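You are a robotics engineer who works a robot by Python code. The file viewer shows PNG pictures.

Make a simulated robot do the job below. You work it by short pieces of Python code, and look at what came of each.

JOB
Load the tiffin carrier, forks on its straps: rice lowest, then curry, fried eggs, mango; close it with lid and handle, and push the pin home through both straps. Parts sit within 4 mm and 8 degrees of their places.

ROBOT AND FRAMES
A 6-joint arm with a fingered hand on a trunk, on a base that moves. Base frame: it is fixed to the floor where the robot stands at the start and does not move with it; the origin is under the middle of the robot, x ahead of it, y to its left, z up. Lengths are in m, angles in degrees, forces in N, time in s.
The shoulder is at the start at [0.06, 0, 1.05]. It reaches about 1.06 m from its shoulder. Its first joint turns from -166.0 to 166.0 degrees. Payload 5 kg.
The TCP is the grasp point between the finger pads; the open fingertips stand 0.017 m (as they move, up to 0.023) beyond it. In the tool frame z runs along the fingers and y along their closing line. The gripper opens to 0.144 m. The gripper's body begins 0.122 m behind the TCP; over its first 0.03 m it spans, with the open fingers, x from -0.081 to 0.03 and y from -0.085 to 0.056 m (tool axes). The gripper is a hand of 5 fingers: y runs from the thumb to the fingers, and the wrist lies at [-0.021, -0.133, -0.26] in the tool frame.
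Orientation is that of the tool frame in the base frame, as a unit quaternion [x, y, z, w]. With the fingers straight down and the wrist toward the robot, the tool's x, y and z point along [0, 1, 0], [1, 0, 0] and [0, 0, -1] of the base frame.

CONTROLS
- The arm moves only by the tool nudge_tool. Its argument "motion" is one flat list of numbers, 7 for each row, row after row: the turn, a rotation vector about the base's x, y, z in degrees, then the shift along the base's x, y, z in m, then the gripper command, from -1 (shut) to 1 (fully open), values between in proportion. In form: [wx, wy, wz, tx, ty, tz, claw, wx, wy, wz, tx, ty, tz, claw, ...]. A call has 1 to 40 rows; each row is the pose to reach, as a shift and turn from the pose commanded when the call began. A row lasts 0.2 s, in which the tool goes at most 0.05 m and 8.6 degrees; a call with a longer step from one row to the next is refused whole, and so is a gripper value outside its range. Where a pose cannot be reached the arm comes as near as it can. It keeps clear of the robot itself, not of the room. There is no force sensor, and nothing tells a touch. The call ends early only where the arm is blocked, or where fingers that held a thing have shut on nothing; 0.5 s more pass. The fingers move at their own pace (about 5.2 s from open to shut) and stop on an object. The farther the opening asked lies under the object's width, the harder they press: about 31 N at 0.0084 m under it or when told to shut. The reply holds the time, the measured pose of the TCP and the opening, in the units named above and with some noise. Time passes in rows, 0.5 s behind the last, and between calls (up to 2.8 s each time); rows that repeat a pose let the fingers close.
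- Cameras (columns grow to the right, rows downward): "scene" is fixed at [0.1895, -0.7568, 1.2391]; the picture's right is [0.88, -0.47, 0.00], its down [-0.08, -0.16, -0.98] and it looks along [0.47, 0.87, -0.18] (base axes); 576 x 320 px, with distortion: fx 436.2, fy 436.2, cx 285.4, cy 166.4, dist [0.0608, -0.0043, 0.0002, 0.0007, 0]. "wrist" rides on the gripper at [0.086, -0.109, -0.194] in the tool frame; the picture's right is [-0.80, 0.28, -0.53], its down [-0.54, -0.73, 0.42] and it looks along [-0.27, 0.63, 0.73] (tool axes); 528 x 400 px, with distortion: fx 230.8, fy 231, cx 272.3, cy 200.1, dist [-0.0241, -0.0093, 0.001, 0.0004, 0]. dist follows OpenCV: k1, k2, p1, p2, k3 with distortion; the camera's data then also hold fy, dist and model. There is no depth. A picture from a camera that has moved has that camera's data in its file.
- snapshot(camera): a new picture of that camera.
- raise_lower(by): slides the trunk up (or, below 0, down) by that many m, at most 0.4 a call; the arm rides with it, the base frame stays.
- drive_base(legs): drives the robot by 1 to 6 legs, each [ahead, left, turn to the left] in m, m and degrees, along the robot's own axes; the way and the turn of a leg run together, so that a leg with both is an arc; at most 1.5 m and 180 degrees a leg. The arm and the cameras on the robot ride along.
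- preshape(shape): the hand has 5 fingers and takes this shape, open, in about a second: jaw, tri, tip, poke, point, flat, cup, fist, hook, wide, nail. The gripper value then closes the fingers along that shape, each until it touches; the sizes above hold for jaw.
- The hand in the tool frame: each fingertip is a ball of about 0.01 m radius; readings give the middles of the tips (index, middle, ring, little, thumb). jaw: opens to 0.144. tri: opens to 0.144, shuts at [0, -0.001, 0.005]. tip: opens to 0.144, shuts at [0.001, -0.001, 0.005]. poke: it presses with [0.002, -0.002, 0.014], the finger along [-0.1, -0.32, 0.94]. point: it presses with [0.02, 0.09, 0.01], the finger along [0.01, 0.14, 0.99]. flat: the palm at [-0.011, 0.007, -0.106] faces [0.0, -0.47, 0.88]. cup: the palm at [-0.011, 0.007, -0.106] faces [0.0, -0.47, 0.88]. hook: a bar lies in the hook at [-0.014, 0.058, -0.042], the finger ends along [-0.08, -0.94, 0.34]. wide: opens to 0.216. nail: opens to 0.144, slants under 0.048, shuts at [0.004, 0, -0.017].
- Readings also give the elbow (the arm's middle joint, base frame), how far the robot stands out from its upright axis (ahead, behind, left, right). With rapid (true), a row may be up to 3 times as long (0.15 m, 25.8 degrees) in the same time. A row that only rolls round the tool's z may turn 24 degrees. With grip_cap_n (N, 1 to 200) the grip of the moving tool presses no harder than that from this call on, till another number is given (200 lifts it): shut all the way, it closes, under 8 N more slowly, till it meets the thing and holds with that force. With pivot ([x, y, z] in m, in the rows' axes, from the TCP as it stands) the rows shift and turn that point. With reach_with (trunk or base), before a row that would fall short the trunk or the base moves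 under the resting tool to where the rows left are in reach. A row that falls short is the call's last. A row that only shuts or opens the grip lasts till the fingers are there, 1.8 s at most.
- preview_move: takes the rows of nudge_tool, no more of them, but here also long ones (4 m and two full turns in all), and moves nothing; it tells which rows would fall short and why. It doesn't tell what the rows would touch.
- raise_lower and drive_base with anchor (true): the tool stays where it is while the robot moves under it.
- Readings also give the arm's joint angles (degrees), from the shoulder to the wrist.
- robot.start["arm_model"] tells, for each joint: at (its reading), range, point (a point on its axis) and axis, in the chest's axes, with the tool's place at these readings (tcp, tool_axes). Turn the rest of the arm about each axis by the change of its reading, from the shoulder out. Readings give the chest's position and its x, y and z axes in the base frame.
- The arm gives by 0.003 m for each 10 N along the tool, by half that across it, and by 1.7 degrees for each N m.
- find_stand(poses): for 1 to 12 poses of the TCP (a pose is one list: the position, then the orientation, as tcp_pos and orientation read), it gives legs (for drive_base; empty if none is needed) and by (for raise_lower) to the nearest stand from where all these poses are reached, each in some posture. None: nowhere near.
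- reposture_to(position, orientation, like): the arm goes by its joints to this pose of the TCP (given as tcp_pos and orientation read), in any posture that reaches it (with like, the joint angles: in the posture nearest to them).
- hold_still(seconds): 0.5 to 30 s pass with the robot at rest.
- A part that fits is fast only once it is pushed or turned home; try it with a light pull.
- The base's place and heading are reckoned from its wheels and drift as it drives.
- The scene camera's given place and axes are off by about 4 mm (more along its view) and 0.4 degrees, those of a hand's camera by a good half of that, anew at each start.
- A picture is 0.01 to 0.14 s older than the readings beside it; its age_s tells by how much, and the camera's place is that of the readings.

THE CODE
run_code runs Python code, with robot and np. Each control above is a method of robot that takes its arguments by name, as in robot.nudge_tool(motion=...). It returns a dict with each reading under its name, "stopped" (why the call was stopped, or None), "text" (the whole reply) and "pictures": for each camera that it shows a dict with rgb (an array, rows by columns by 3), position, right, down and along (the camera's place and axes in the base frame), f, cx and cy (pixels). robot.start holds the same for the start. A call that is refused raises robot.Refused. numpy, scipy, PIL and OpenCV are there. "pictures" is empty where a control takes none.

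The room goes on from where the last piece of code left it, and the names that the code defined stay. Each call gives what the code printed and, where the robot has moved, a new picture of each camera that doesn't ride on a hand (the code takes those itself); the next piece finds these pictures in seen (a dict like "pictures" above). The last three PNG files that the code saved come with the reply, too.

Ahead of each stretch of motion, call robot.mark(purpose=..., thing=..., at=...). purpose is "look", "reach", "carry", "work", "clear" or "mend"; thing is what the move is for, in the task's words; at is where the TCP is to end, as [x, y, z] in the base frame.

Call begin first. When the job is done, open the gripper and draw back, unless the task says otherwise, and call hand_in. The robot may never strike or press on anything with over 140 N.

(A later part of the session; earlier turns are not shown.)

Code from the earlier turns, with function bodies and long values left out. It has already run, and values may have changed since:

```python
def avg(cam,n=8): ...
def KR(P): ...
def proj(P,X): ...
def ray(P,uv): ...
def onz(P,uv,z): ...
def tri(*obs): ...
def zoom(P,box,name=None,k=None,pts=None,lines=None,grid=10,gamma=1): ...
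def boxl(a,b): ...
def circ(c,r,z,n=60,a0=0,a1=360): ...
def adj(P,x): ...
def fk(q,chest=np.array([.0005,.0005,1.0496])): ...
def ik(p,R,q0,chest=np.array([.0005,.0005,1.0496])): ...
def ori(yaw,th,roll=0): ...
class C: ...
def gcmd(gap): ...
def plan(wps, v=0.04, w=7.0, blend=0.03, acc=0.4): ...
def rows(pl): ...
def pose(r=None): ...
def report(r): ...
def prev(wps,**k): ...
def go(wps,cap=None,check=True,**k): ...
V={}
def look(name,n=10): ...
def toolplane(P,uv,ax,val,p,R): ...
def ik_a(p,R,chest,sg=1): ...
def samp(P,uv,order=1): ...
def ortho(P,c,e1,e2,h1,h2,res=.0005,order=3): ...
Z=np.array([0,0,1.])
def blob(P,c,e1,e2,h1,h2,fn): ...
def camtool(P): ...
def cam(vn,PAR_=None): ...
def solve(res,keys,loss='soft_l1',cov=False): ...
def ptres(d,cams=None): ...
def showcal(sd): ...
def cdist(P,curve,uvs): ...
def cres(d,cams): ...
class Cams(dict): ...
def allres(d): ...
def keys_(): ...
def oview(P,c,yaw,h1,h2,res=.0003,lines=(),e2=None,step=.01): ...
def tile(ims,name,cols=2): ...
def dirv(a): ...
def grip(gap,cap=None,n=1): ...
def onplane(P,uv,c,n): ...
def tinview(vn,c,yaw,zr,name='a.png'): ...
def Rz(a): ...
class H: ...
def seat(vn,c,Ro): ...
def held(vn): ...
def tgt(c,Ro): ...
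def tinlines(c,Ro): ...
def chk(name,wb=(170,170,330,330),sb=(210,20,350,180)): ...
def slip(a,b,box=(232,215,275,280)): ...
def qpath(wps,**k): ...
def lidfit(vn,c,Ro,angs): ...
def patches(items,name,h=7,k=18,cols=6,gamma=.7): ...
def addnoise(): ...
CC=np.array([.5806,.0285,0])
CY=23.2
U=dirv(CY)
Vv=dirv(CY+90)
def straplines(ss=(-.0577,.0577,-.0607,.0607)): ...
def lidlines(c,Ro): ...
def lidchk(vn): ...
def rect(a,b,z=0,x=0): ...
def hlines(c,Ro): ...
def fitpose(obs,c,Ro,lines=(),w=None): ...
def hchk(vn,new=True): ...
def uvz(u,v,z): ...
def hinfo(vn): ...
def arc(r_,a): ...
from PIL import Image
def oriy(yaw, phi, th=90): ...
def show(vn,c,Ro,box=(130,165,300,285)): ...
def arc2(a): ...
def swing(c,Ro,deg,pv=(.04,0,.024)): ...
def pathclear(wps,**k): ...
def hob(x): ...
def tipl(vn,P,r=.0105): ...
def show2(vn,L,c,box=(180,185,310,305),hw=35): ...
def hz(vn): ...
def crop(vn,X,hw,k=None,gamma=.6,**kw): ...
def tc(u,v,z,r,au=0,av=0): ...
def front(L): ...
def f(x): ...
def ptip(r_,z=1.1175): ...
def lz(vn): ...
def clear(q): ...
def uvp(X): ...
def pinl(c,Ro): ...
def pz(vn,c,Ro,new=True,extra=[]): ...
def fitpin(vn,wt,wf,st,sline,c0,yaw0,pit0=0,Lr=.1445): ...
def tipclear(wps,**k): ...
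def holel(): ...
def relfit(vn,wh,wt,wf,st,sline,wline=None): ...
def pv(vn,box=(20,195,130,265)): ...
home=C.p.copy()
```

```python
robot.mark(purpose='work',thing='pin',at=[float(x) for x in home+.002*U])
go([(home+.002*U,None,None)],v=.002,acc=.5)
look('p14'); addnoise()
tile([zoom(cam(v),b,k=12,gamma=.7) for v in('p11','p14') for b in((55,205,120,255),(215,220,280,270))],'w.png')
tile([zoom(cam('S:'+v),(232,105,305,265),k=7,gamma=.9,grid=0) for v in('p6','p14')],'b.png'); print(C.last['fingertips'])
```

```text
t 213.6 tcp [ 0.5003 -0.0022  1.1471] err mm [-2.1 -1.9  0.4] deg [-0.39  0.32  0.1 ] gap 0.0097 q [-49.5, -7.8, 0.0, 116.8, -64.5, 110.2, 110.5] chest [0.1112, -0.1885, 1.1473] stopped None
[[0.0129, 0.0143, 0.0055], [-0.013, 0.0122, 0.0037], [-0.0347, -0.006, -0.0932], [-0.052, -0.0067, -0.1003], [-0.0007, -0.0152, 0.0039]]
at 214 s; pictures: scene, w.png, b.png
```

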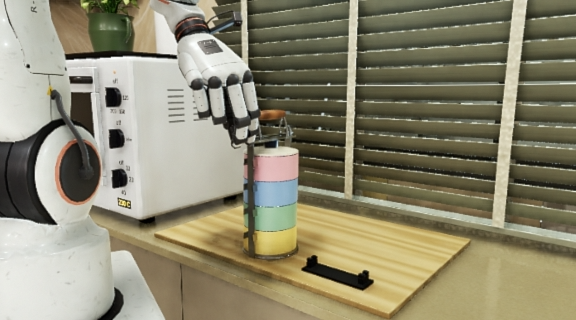

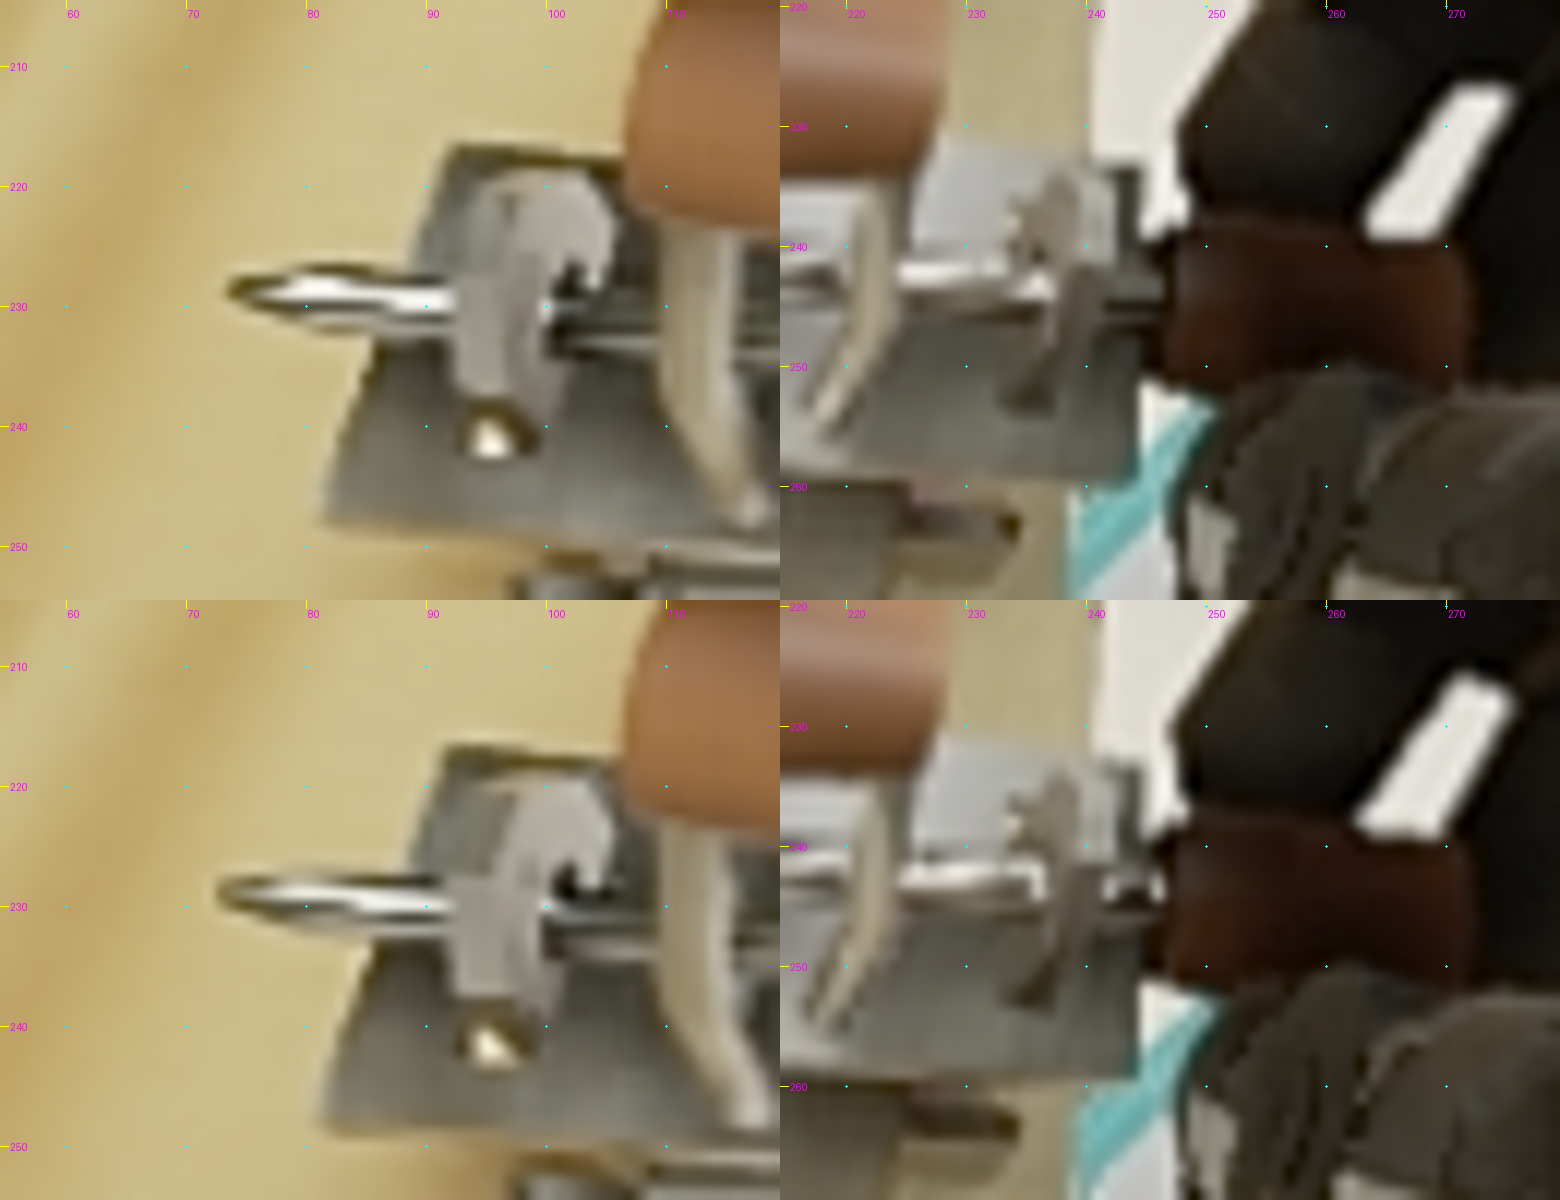

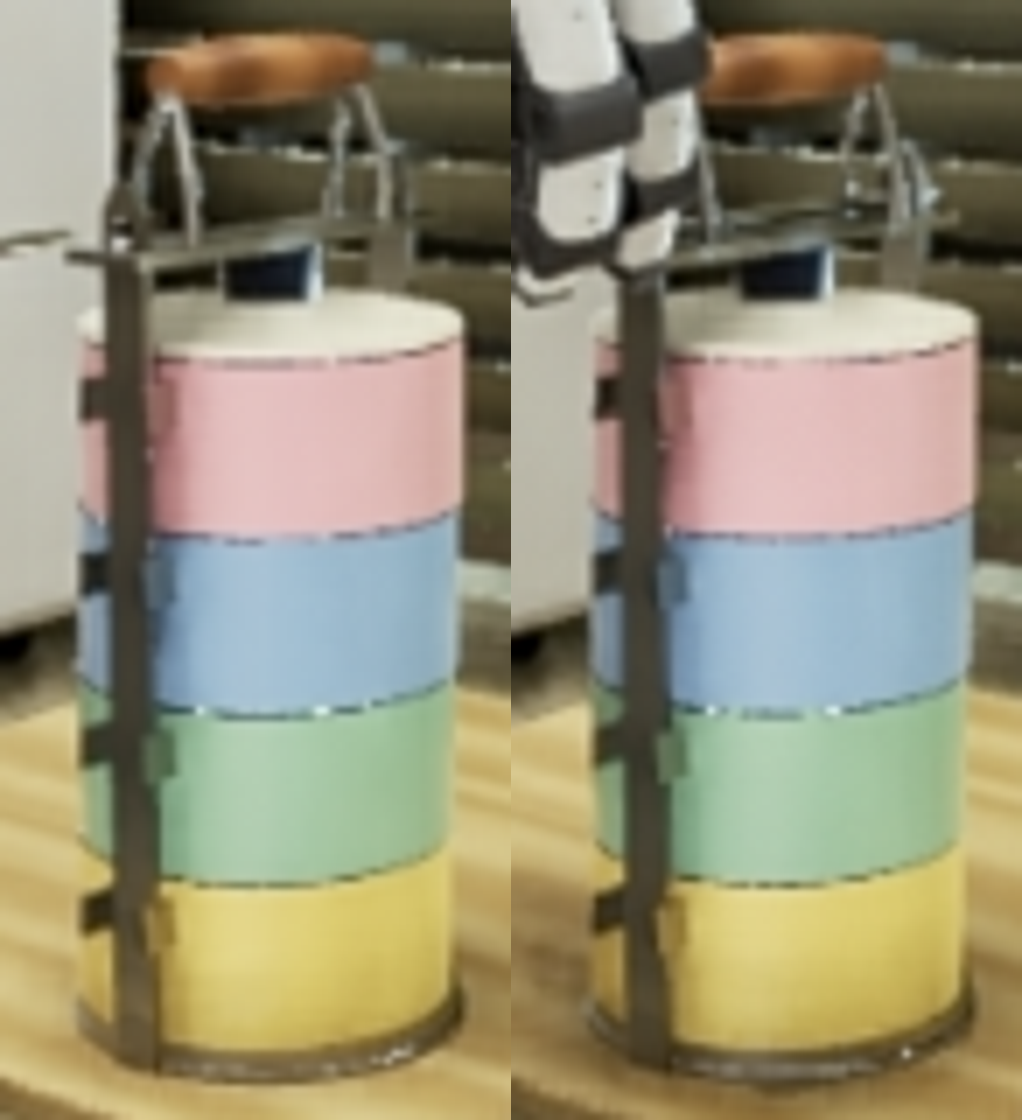

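```python
pf=home-.075*U+.07*Z+.02*Vv
robot.mark(purpose='clear',thing='pin',at=[float(x) for x in pf])
d=(home-.002*U)-C.p; g0=C.g
r=robot.nudge_tool(motion=[0,0,0,*map(float,d/2),g0, 0,0,0,*map(float,d),g0, 0,0,0,*map(float,d),gcmd(.04)]); C.p=C.p+d; C.g=gcmd(.04); C.last=r; report(r)
look('p15'); addnoise()
tile([zoom(cam(v),b,k=12,gamma=.7) for v in('p14','p15') for b in((55,205,120,255),(215,220,280,270))],'w.png')
```

```text
t 215.5 tcp [ 0.5004 -0.0032  1.1461] err mm [ 1.7 -1.3 -0.6] deg [-0.06  0.2   0.25] gap 0.0415 q [-49.8, -8.3, 0.0, 117.4, -64.5, 110.0, 110.8] chest [0.1119, -0.1883, 1.1472] stopped None
at 216 s; pictures: scene, w.png
```

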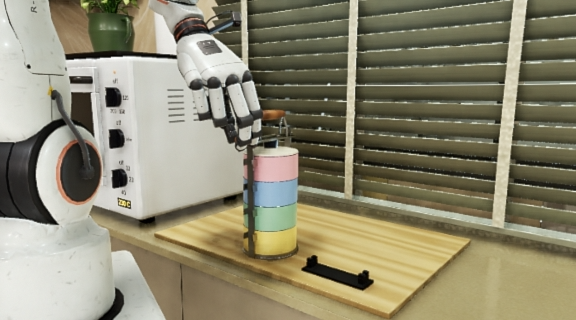

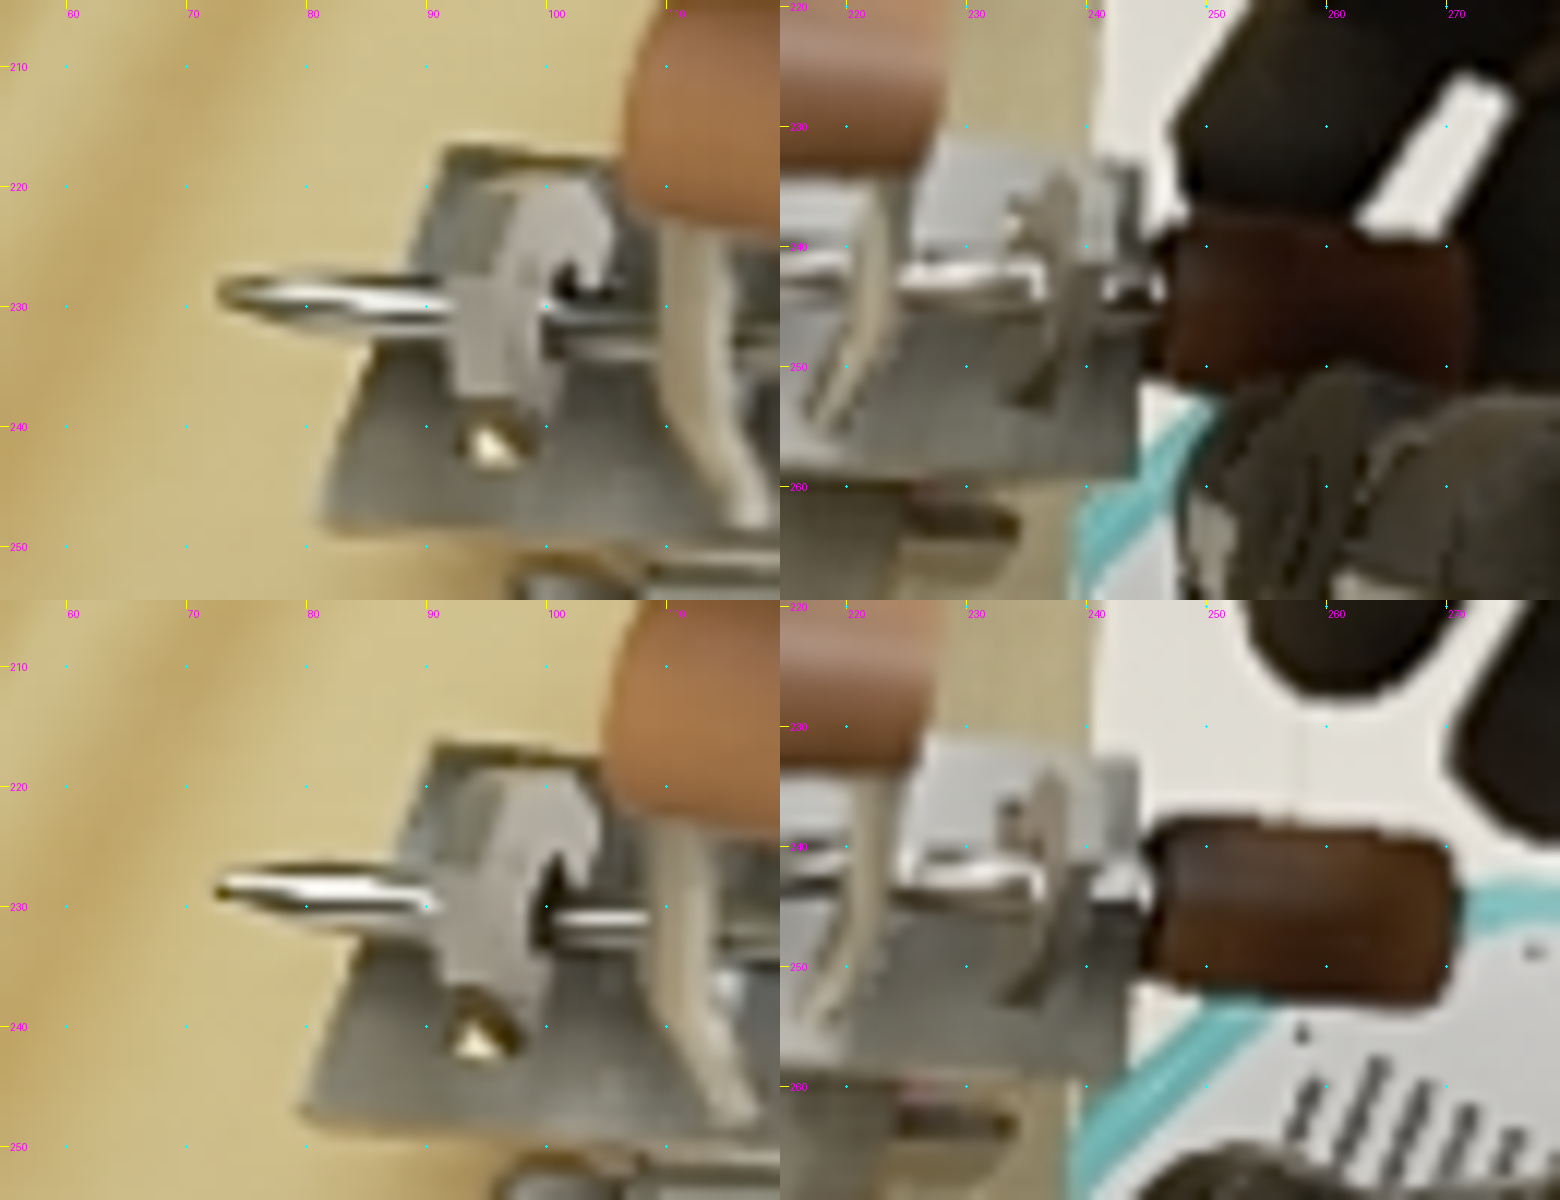

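```python
pf=C.p-.095*U+.075*Z
robot.mark(purpose='clear',thing='tiffin carrier',at=[float(x) for x in pf])
go([(pf,None,gcmd(.09))],v=.02,acc=.35)
look('f'); addnoise(); V['f']['S']=avg('scene',10); S=cam('S:f'); W=cam('f')
L=[circ(CC,.0562,z) for z in(.955,1.0055,1.056,1.1065)]+hlines(CC+1.1355*Z,Rz(CY))[:1]+pinl(uvz(-.0675,0,1.140),Rz(CY))
tile([zoom(S,(225,102,310,268),k=8,gamma=.8,grid=0),zoom(S,(225,102,310,268),k=8,gamma=.8,grid=0,lines=L)],'b.png')
uv=proj(W,CC+1.1*Z); zoom(W,(max(0,uv[0]-80),uv[1]-70,uv[0]+110,uv[1]+70),'a.png',k=8,gamma=.8,grid=0)
Image.fromarray(S['rgb']).resize((1440,800),Image.LANCZOS).save('w.png')
```

```text
t 217.5 tcp [ 0.4109 -0.0413  1.2229] err mm [-0.5 -2.   1.2] deg [-0.   -0.   -0.33] gap 0.0868 q [-57.7, -23.8, 0.0, 119.7, -76.5, 133.9, 98.0] chest [0.1115, -0.1886, 1.1472] stopped None
at 218 s; pictures: scene, b.png, a.png, w.png
```

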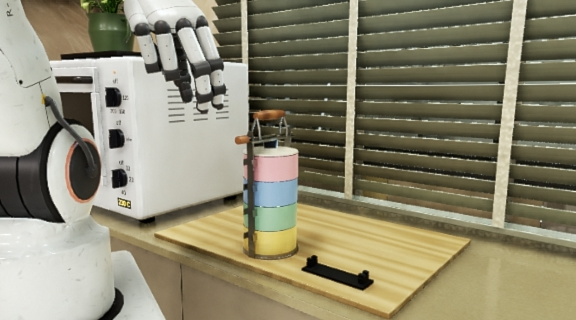

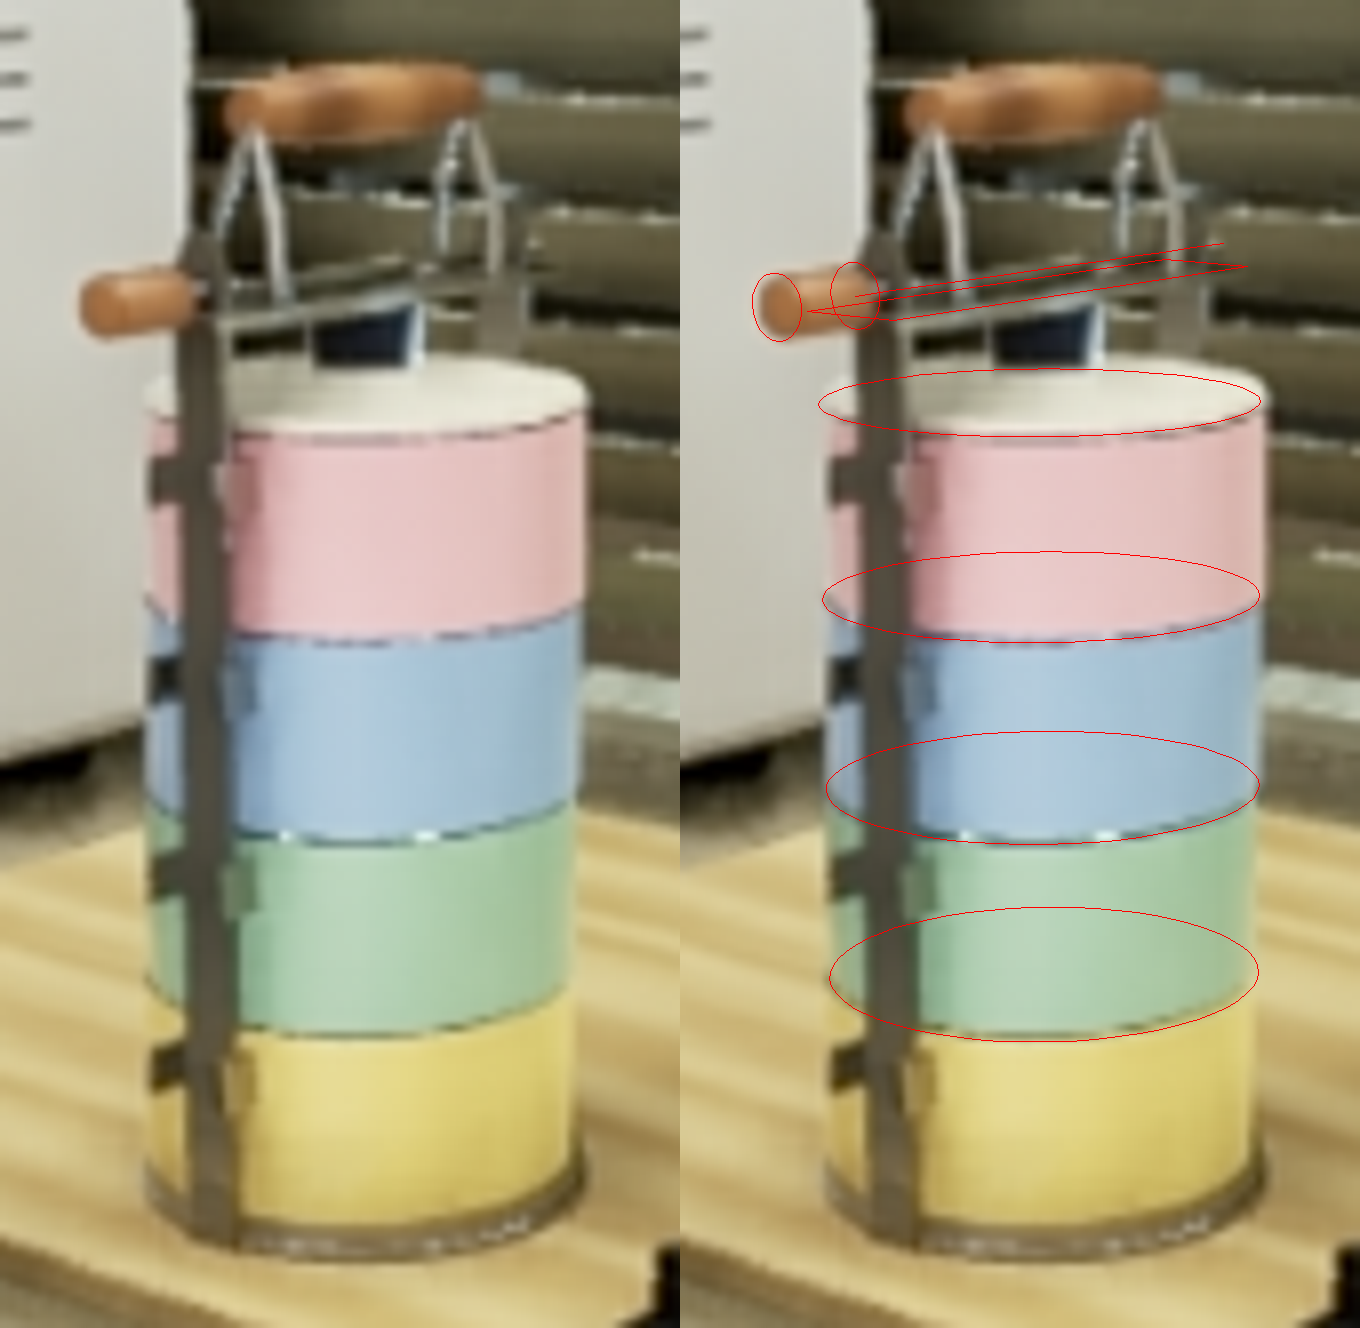

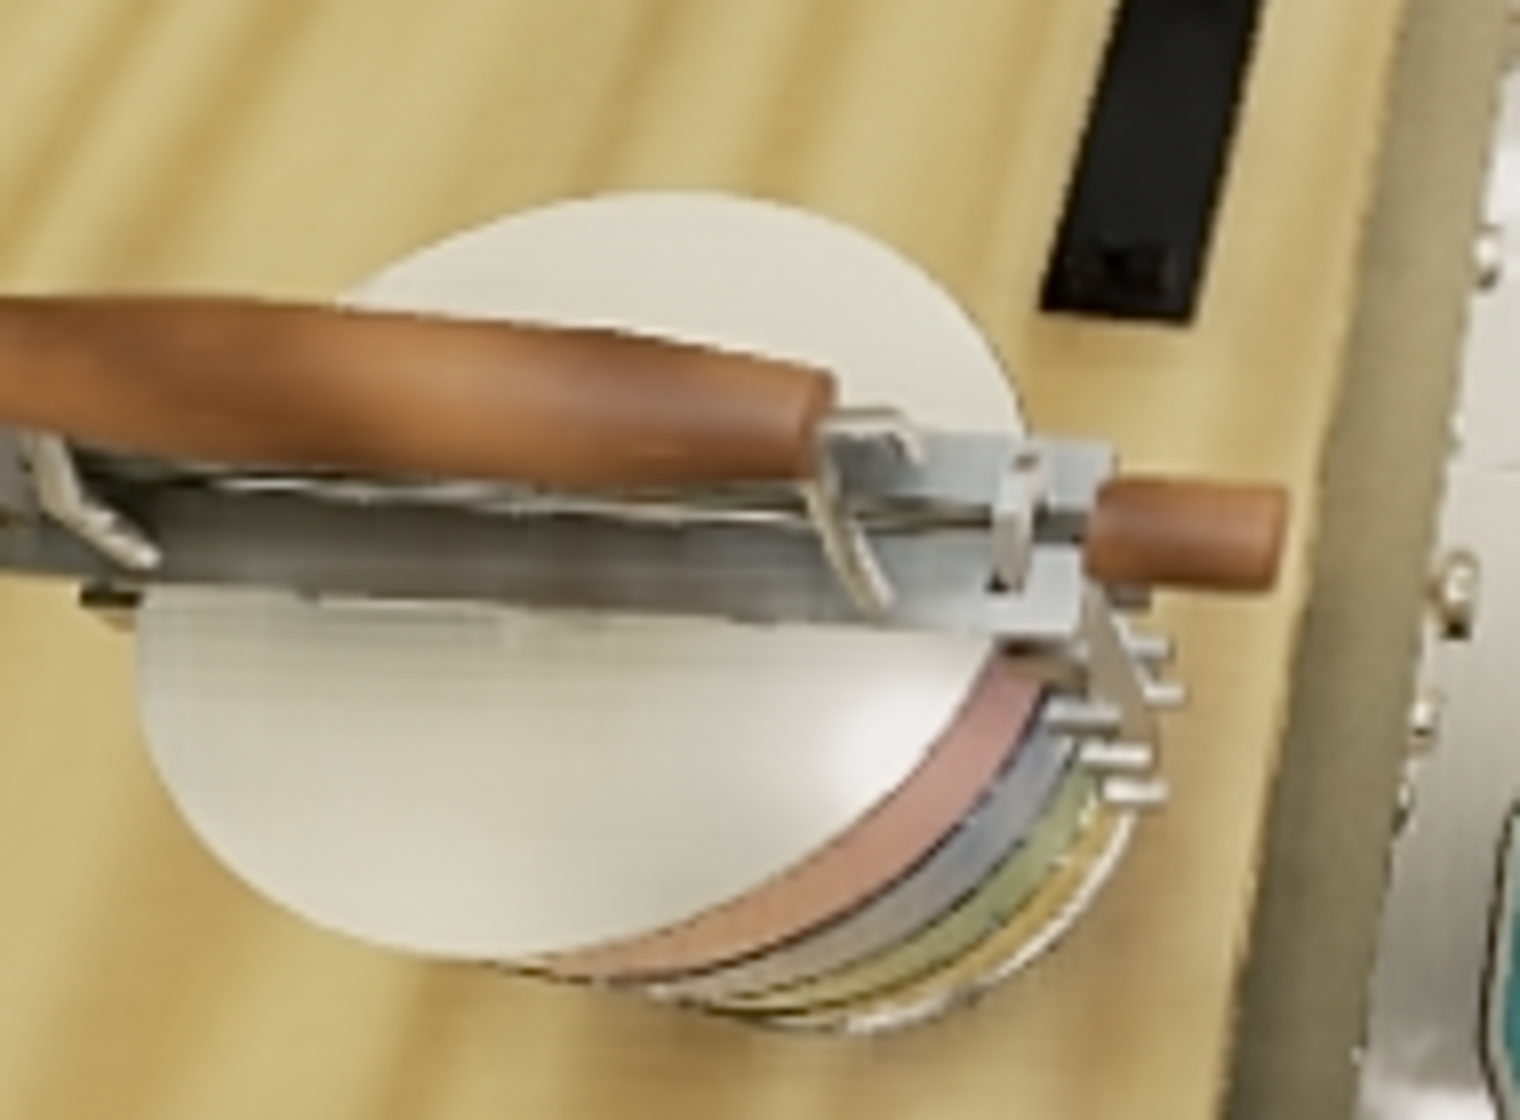

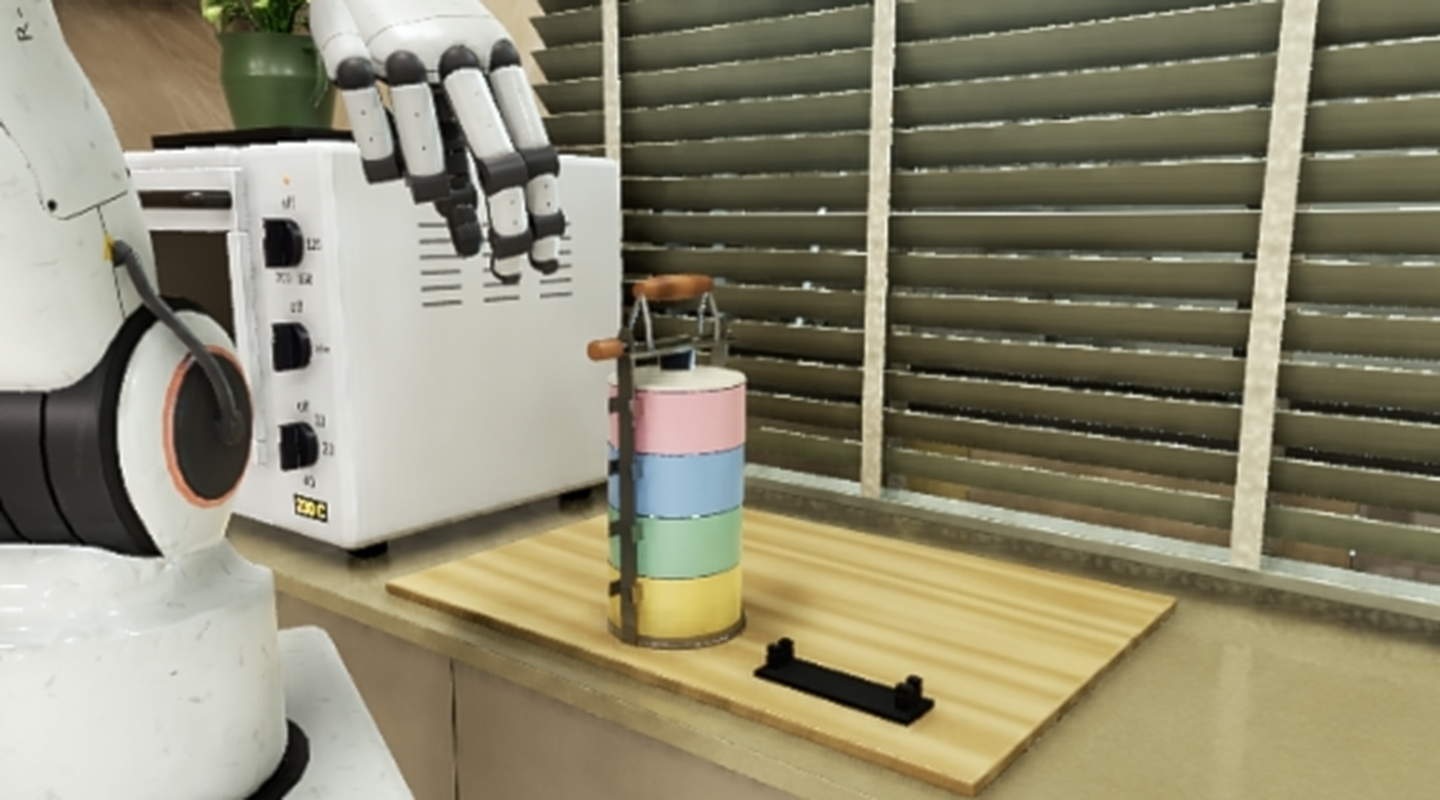

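```python
ims=[]
for vn in('m1','p15','f'):
    P=cam(vn); ims.append(oview(P,CC+1.1085*Z,CY,.078,.066,res=.0002,lines=[circ(CC,.05635,1.1085)]))
ims.append(oview(cam('p15'),CC+1.1355*Z,CY,.078,.066,res=.0002,lines=hlines(CC+1.1355*Z,Rz(CY))[:3]))
tile(ims,'a.png',2)
tile([oview(cam(vn),CC+z*Z,CY,.078,.022,res=.0001,lines=[[uvz(s*.0592+a,b,z) for a,b in((-.0015,-.0035),(.0015,-.0035),(.0015,.0035),(-.0015,.0035),(-.0015,-.0035))] for s in(-1,1)]) for vn in('m1','p15','f') for z in(1.155,)],'b.png',1)
```

```text
at 218 s; pictures: a.png, b.png
```

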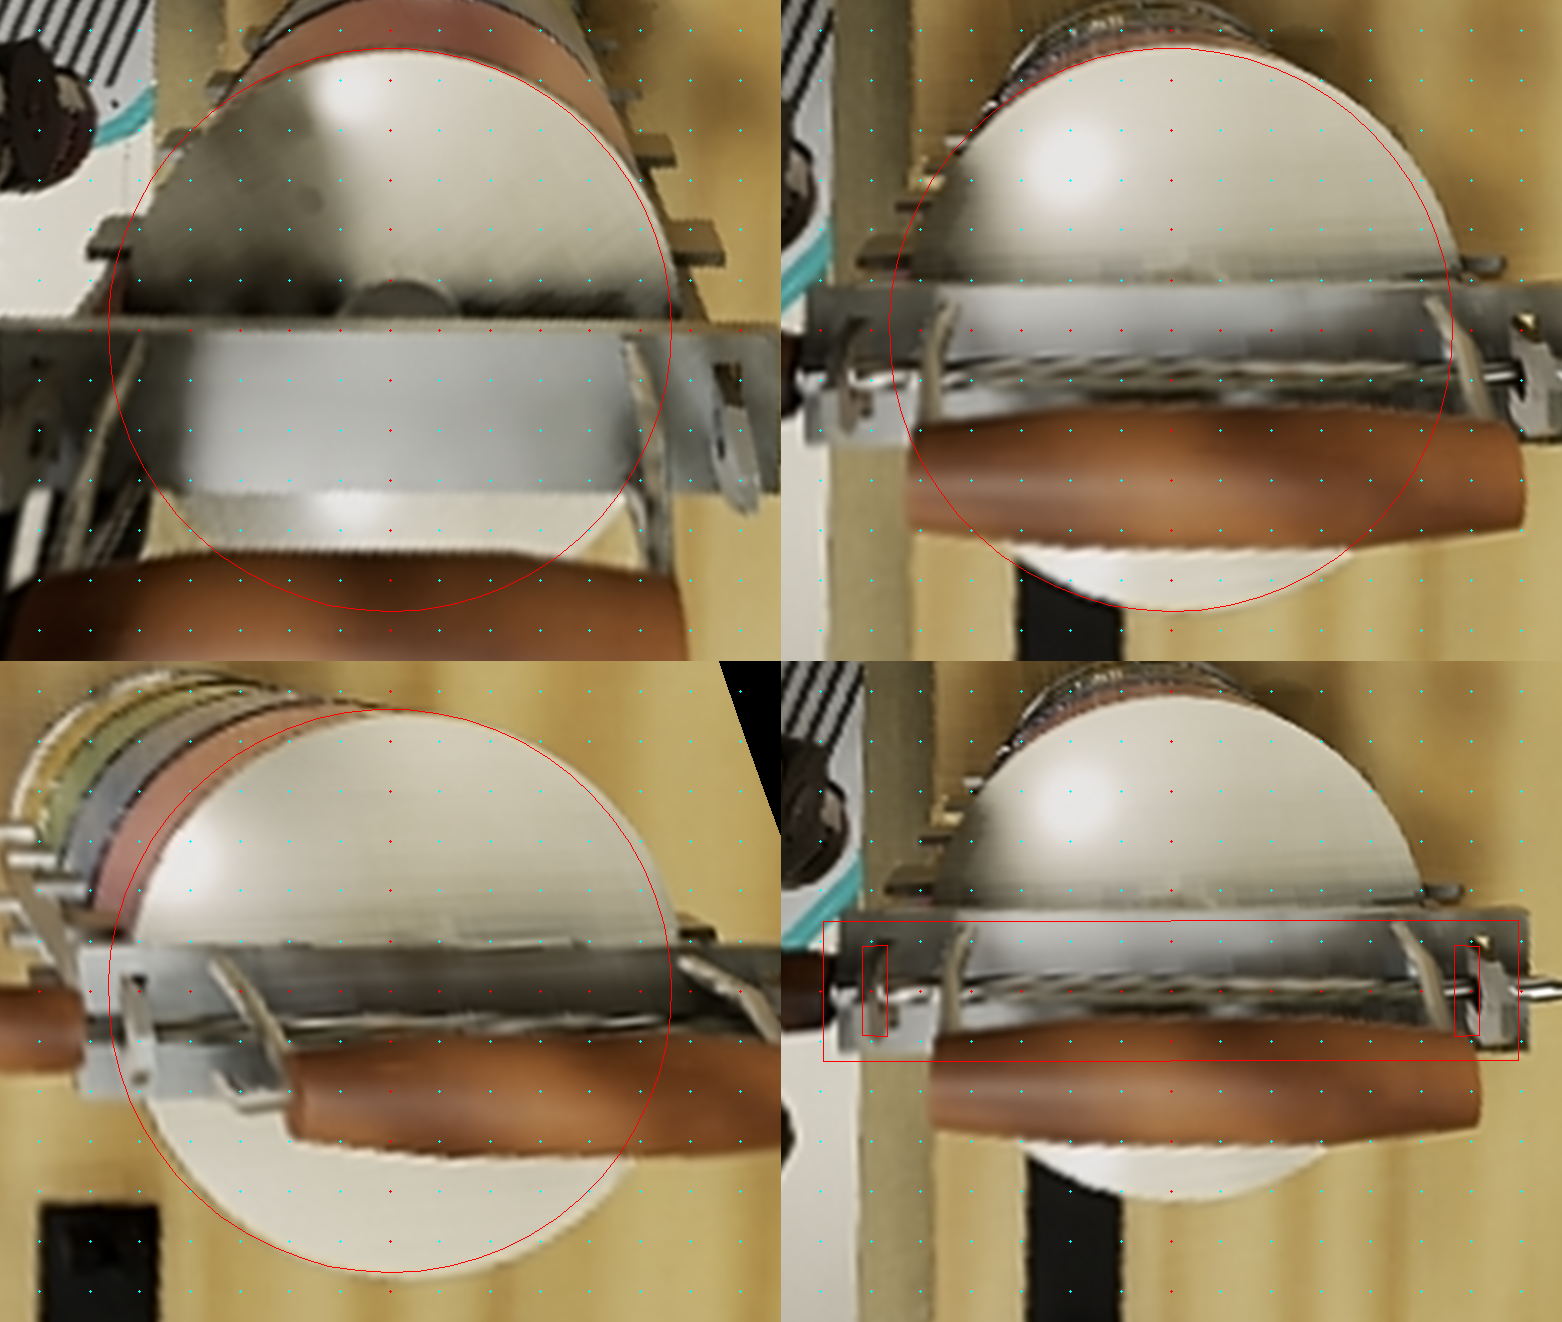

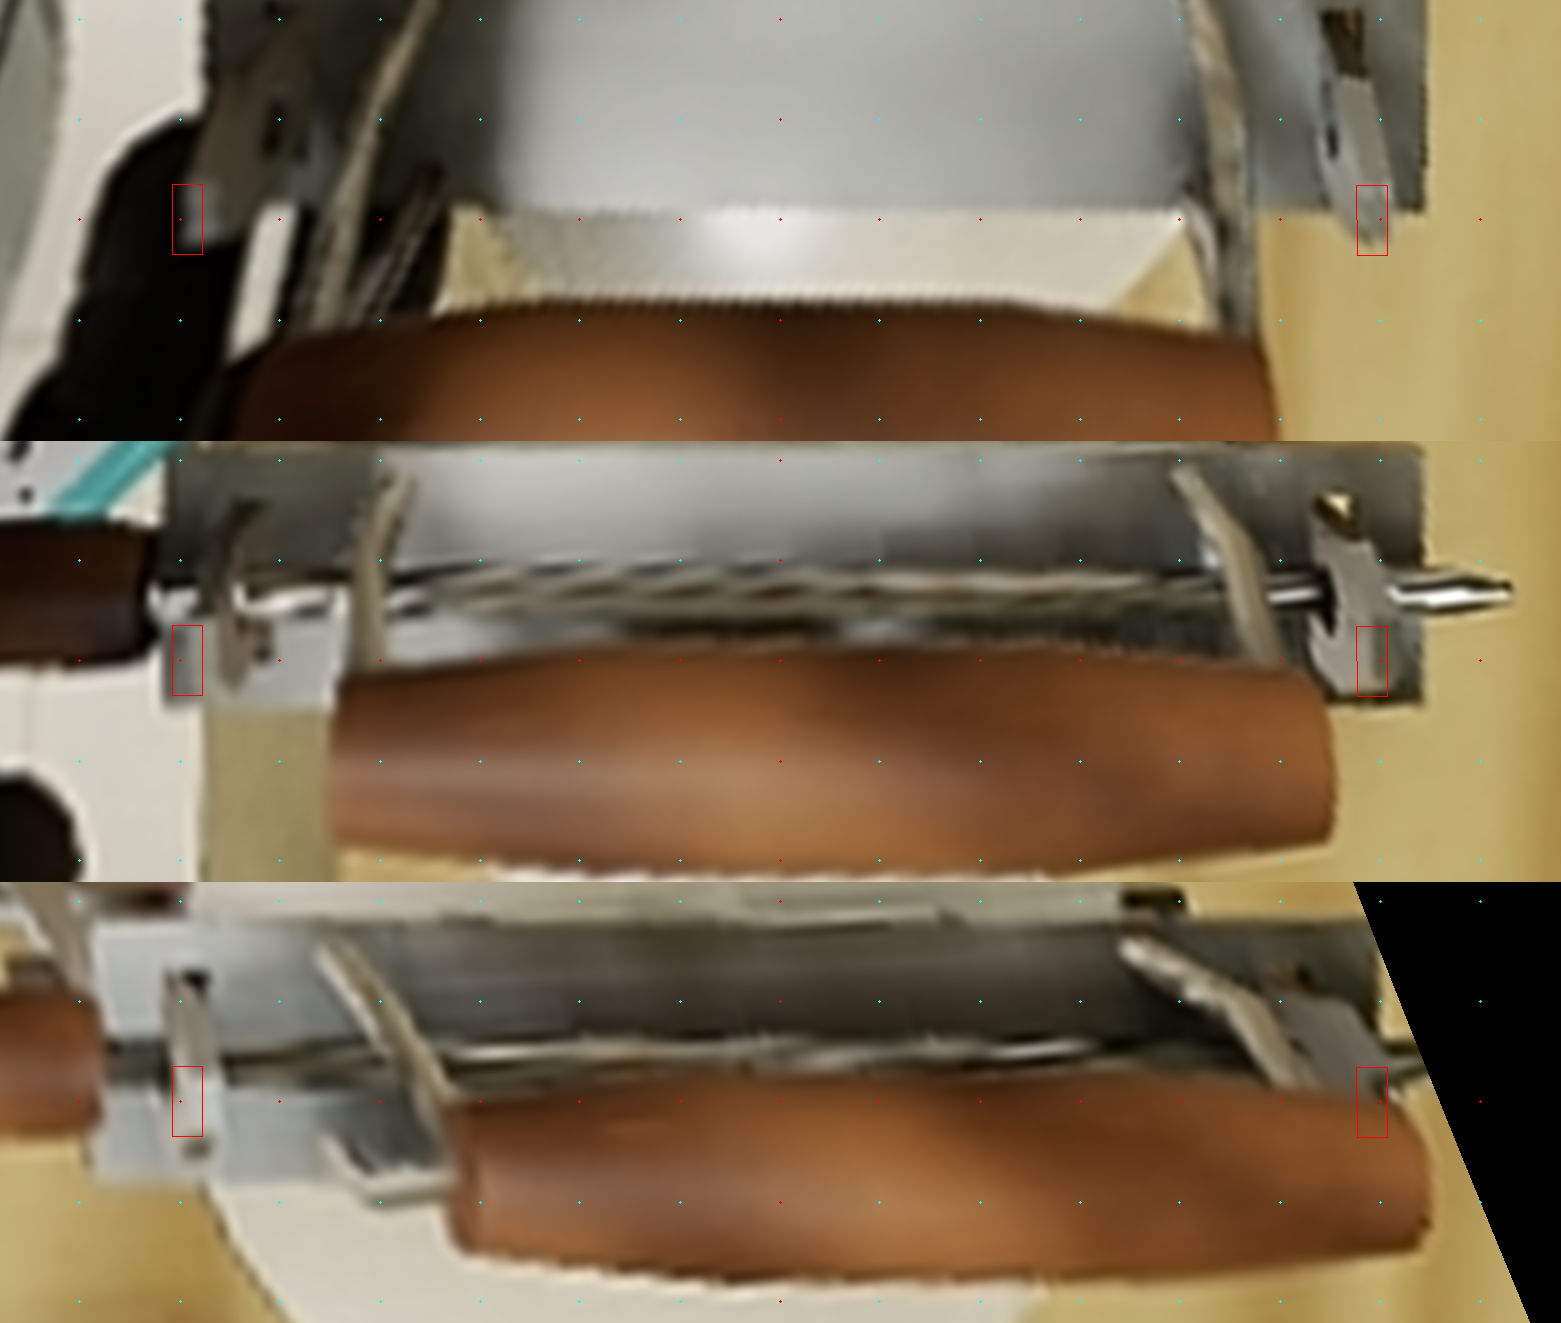

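Request:
hand_in()

```text
Handed in.
```

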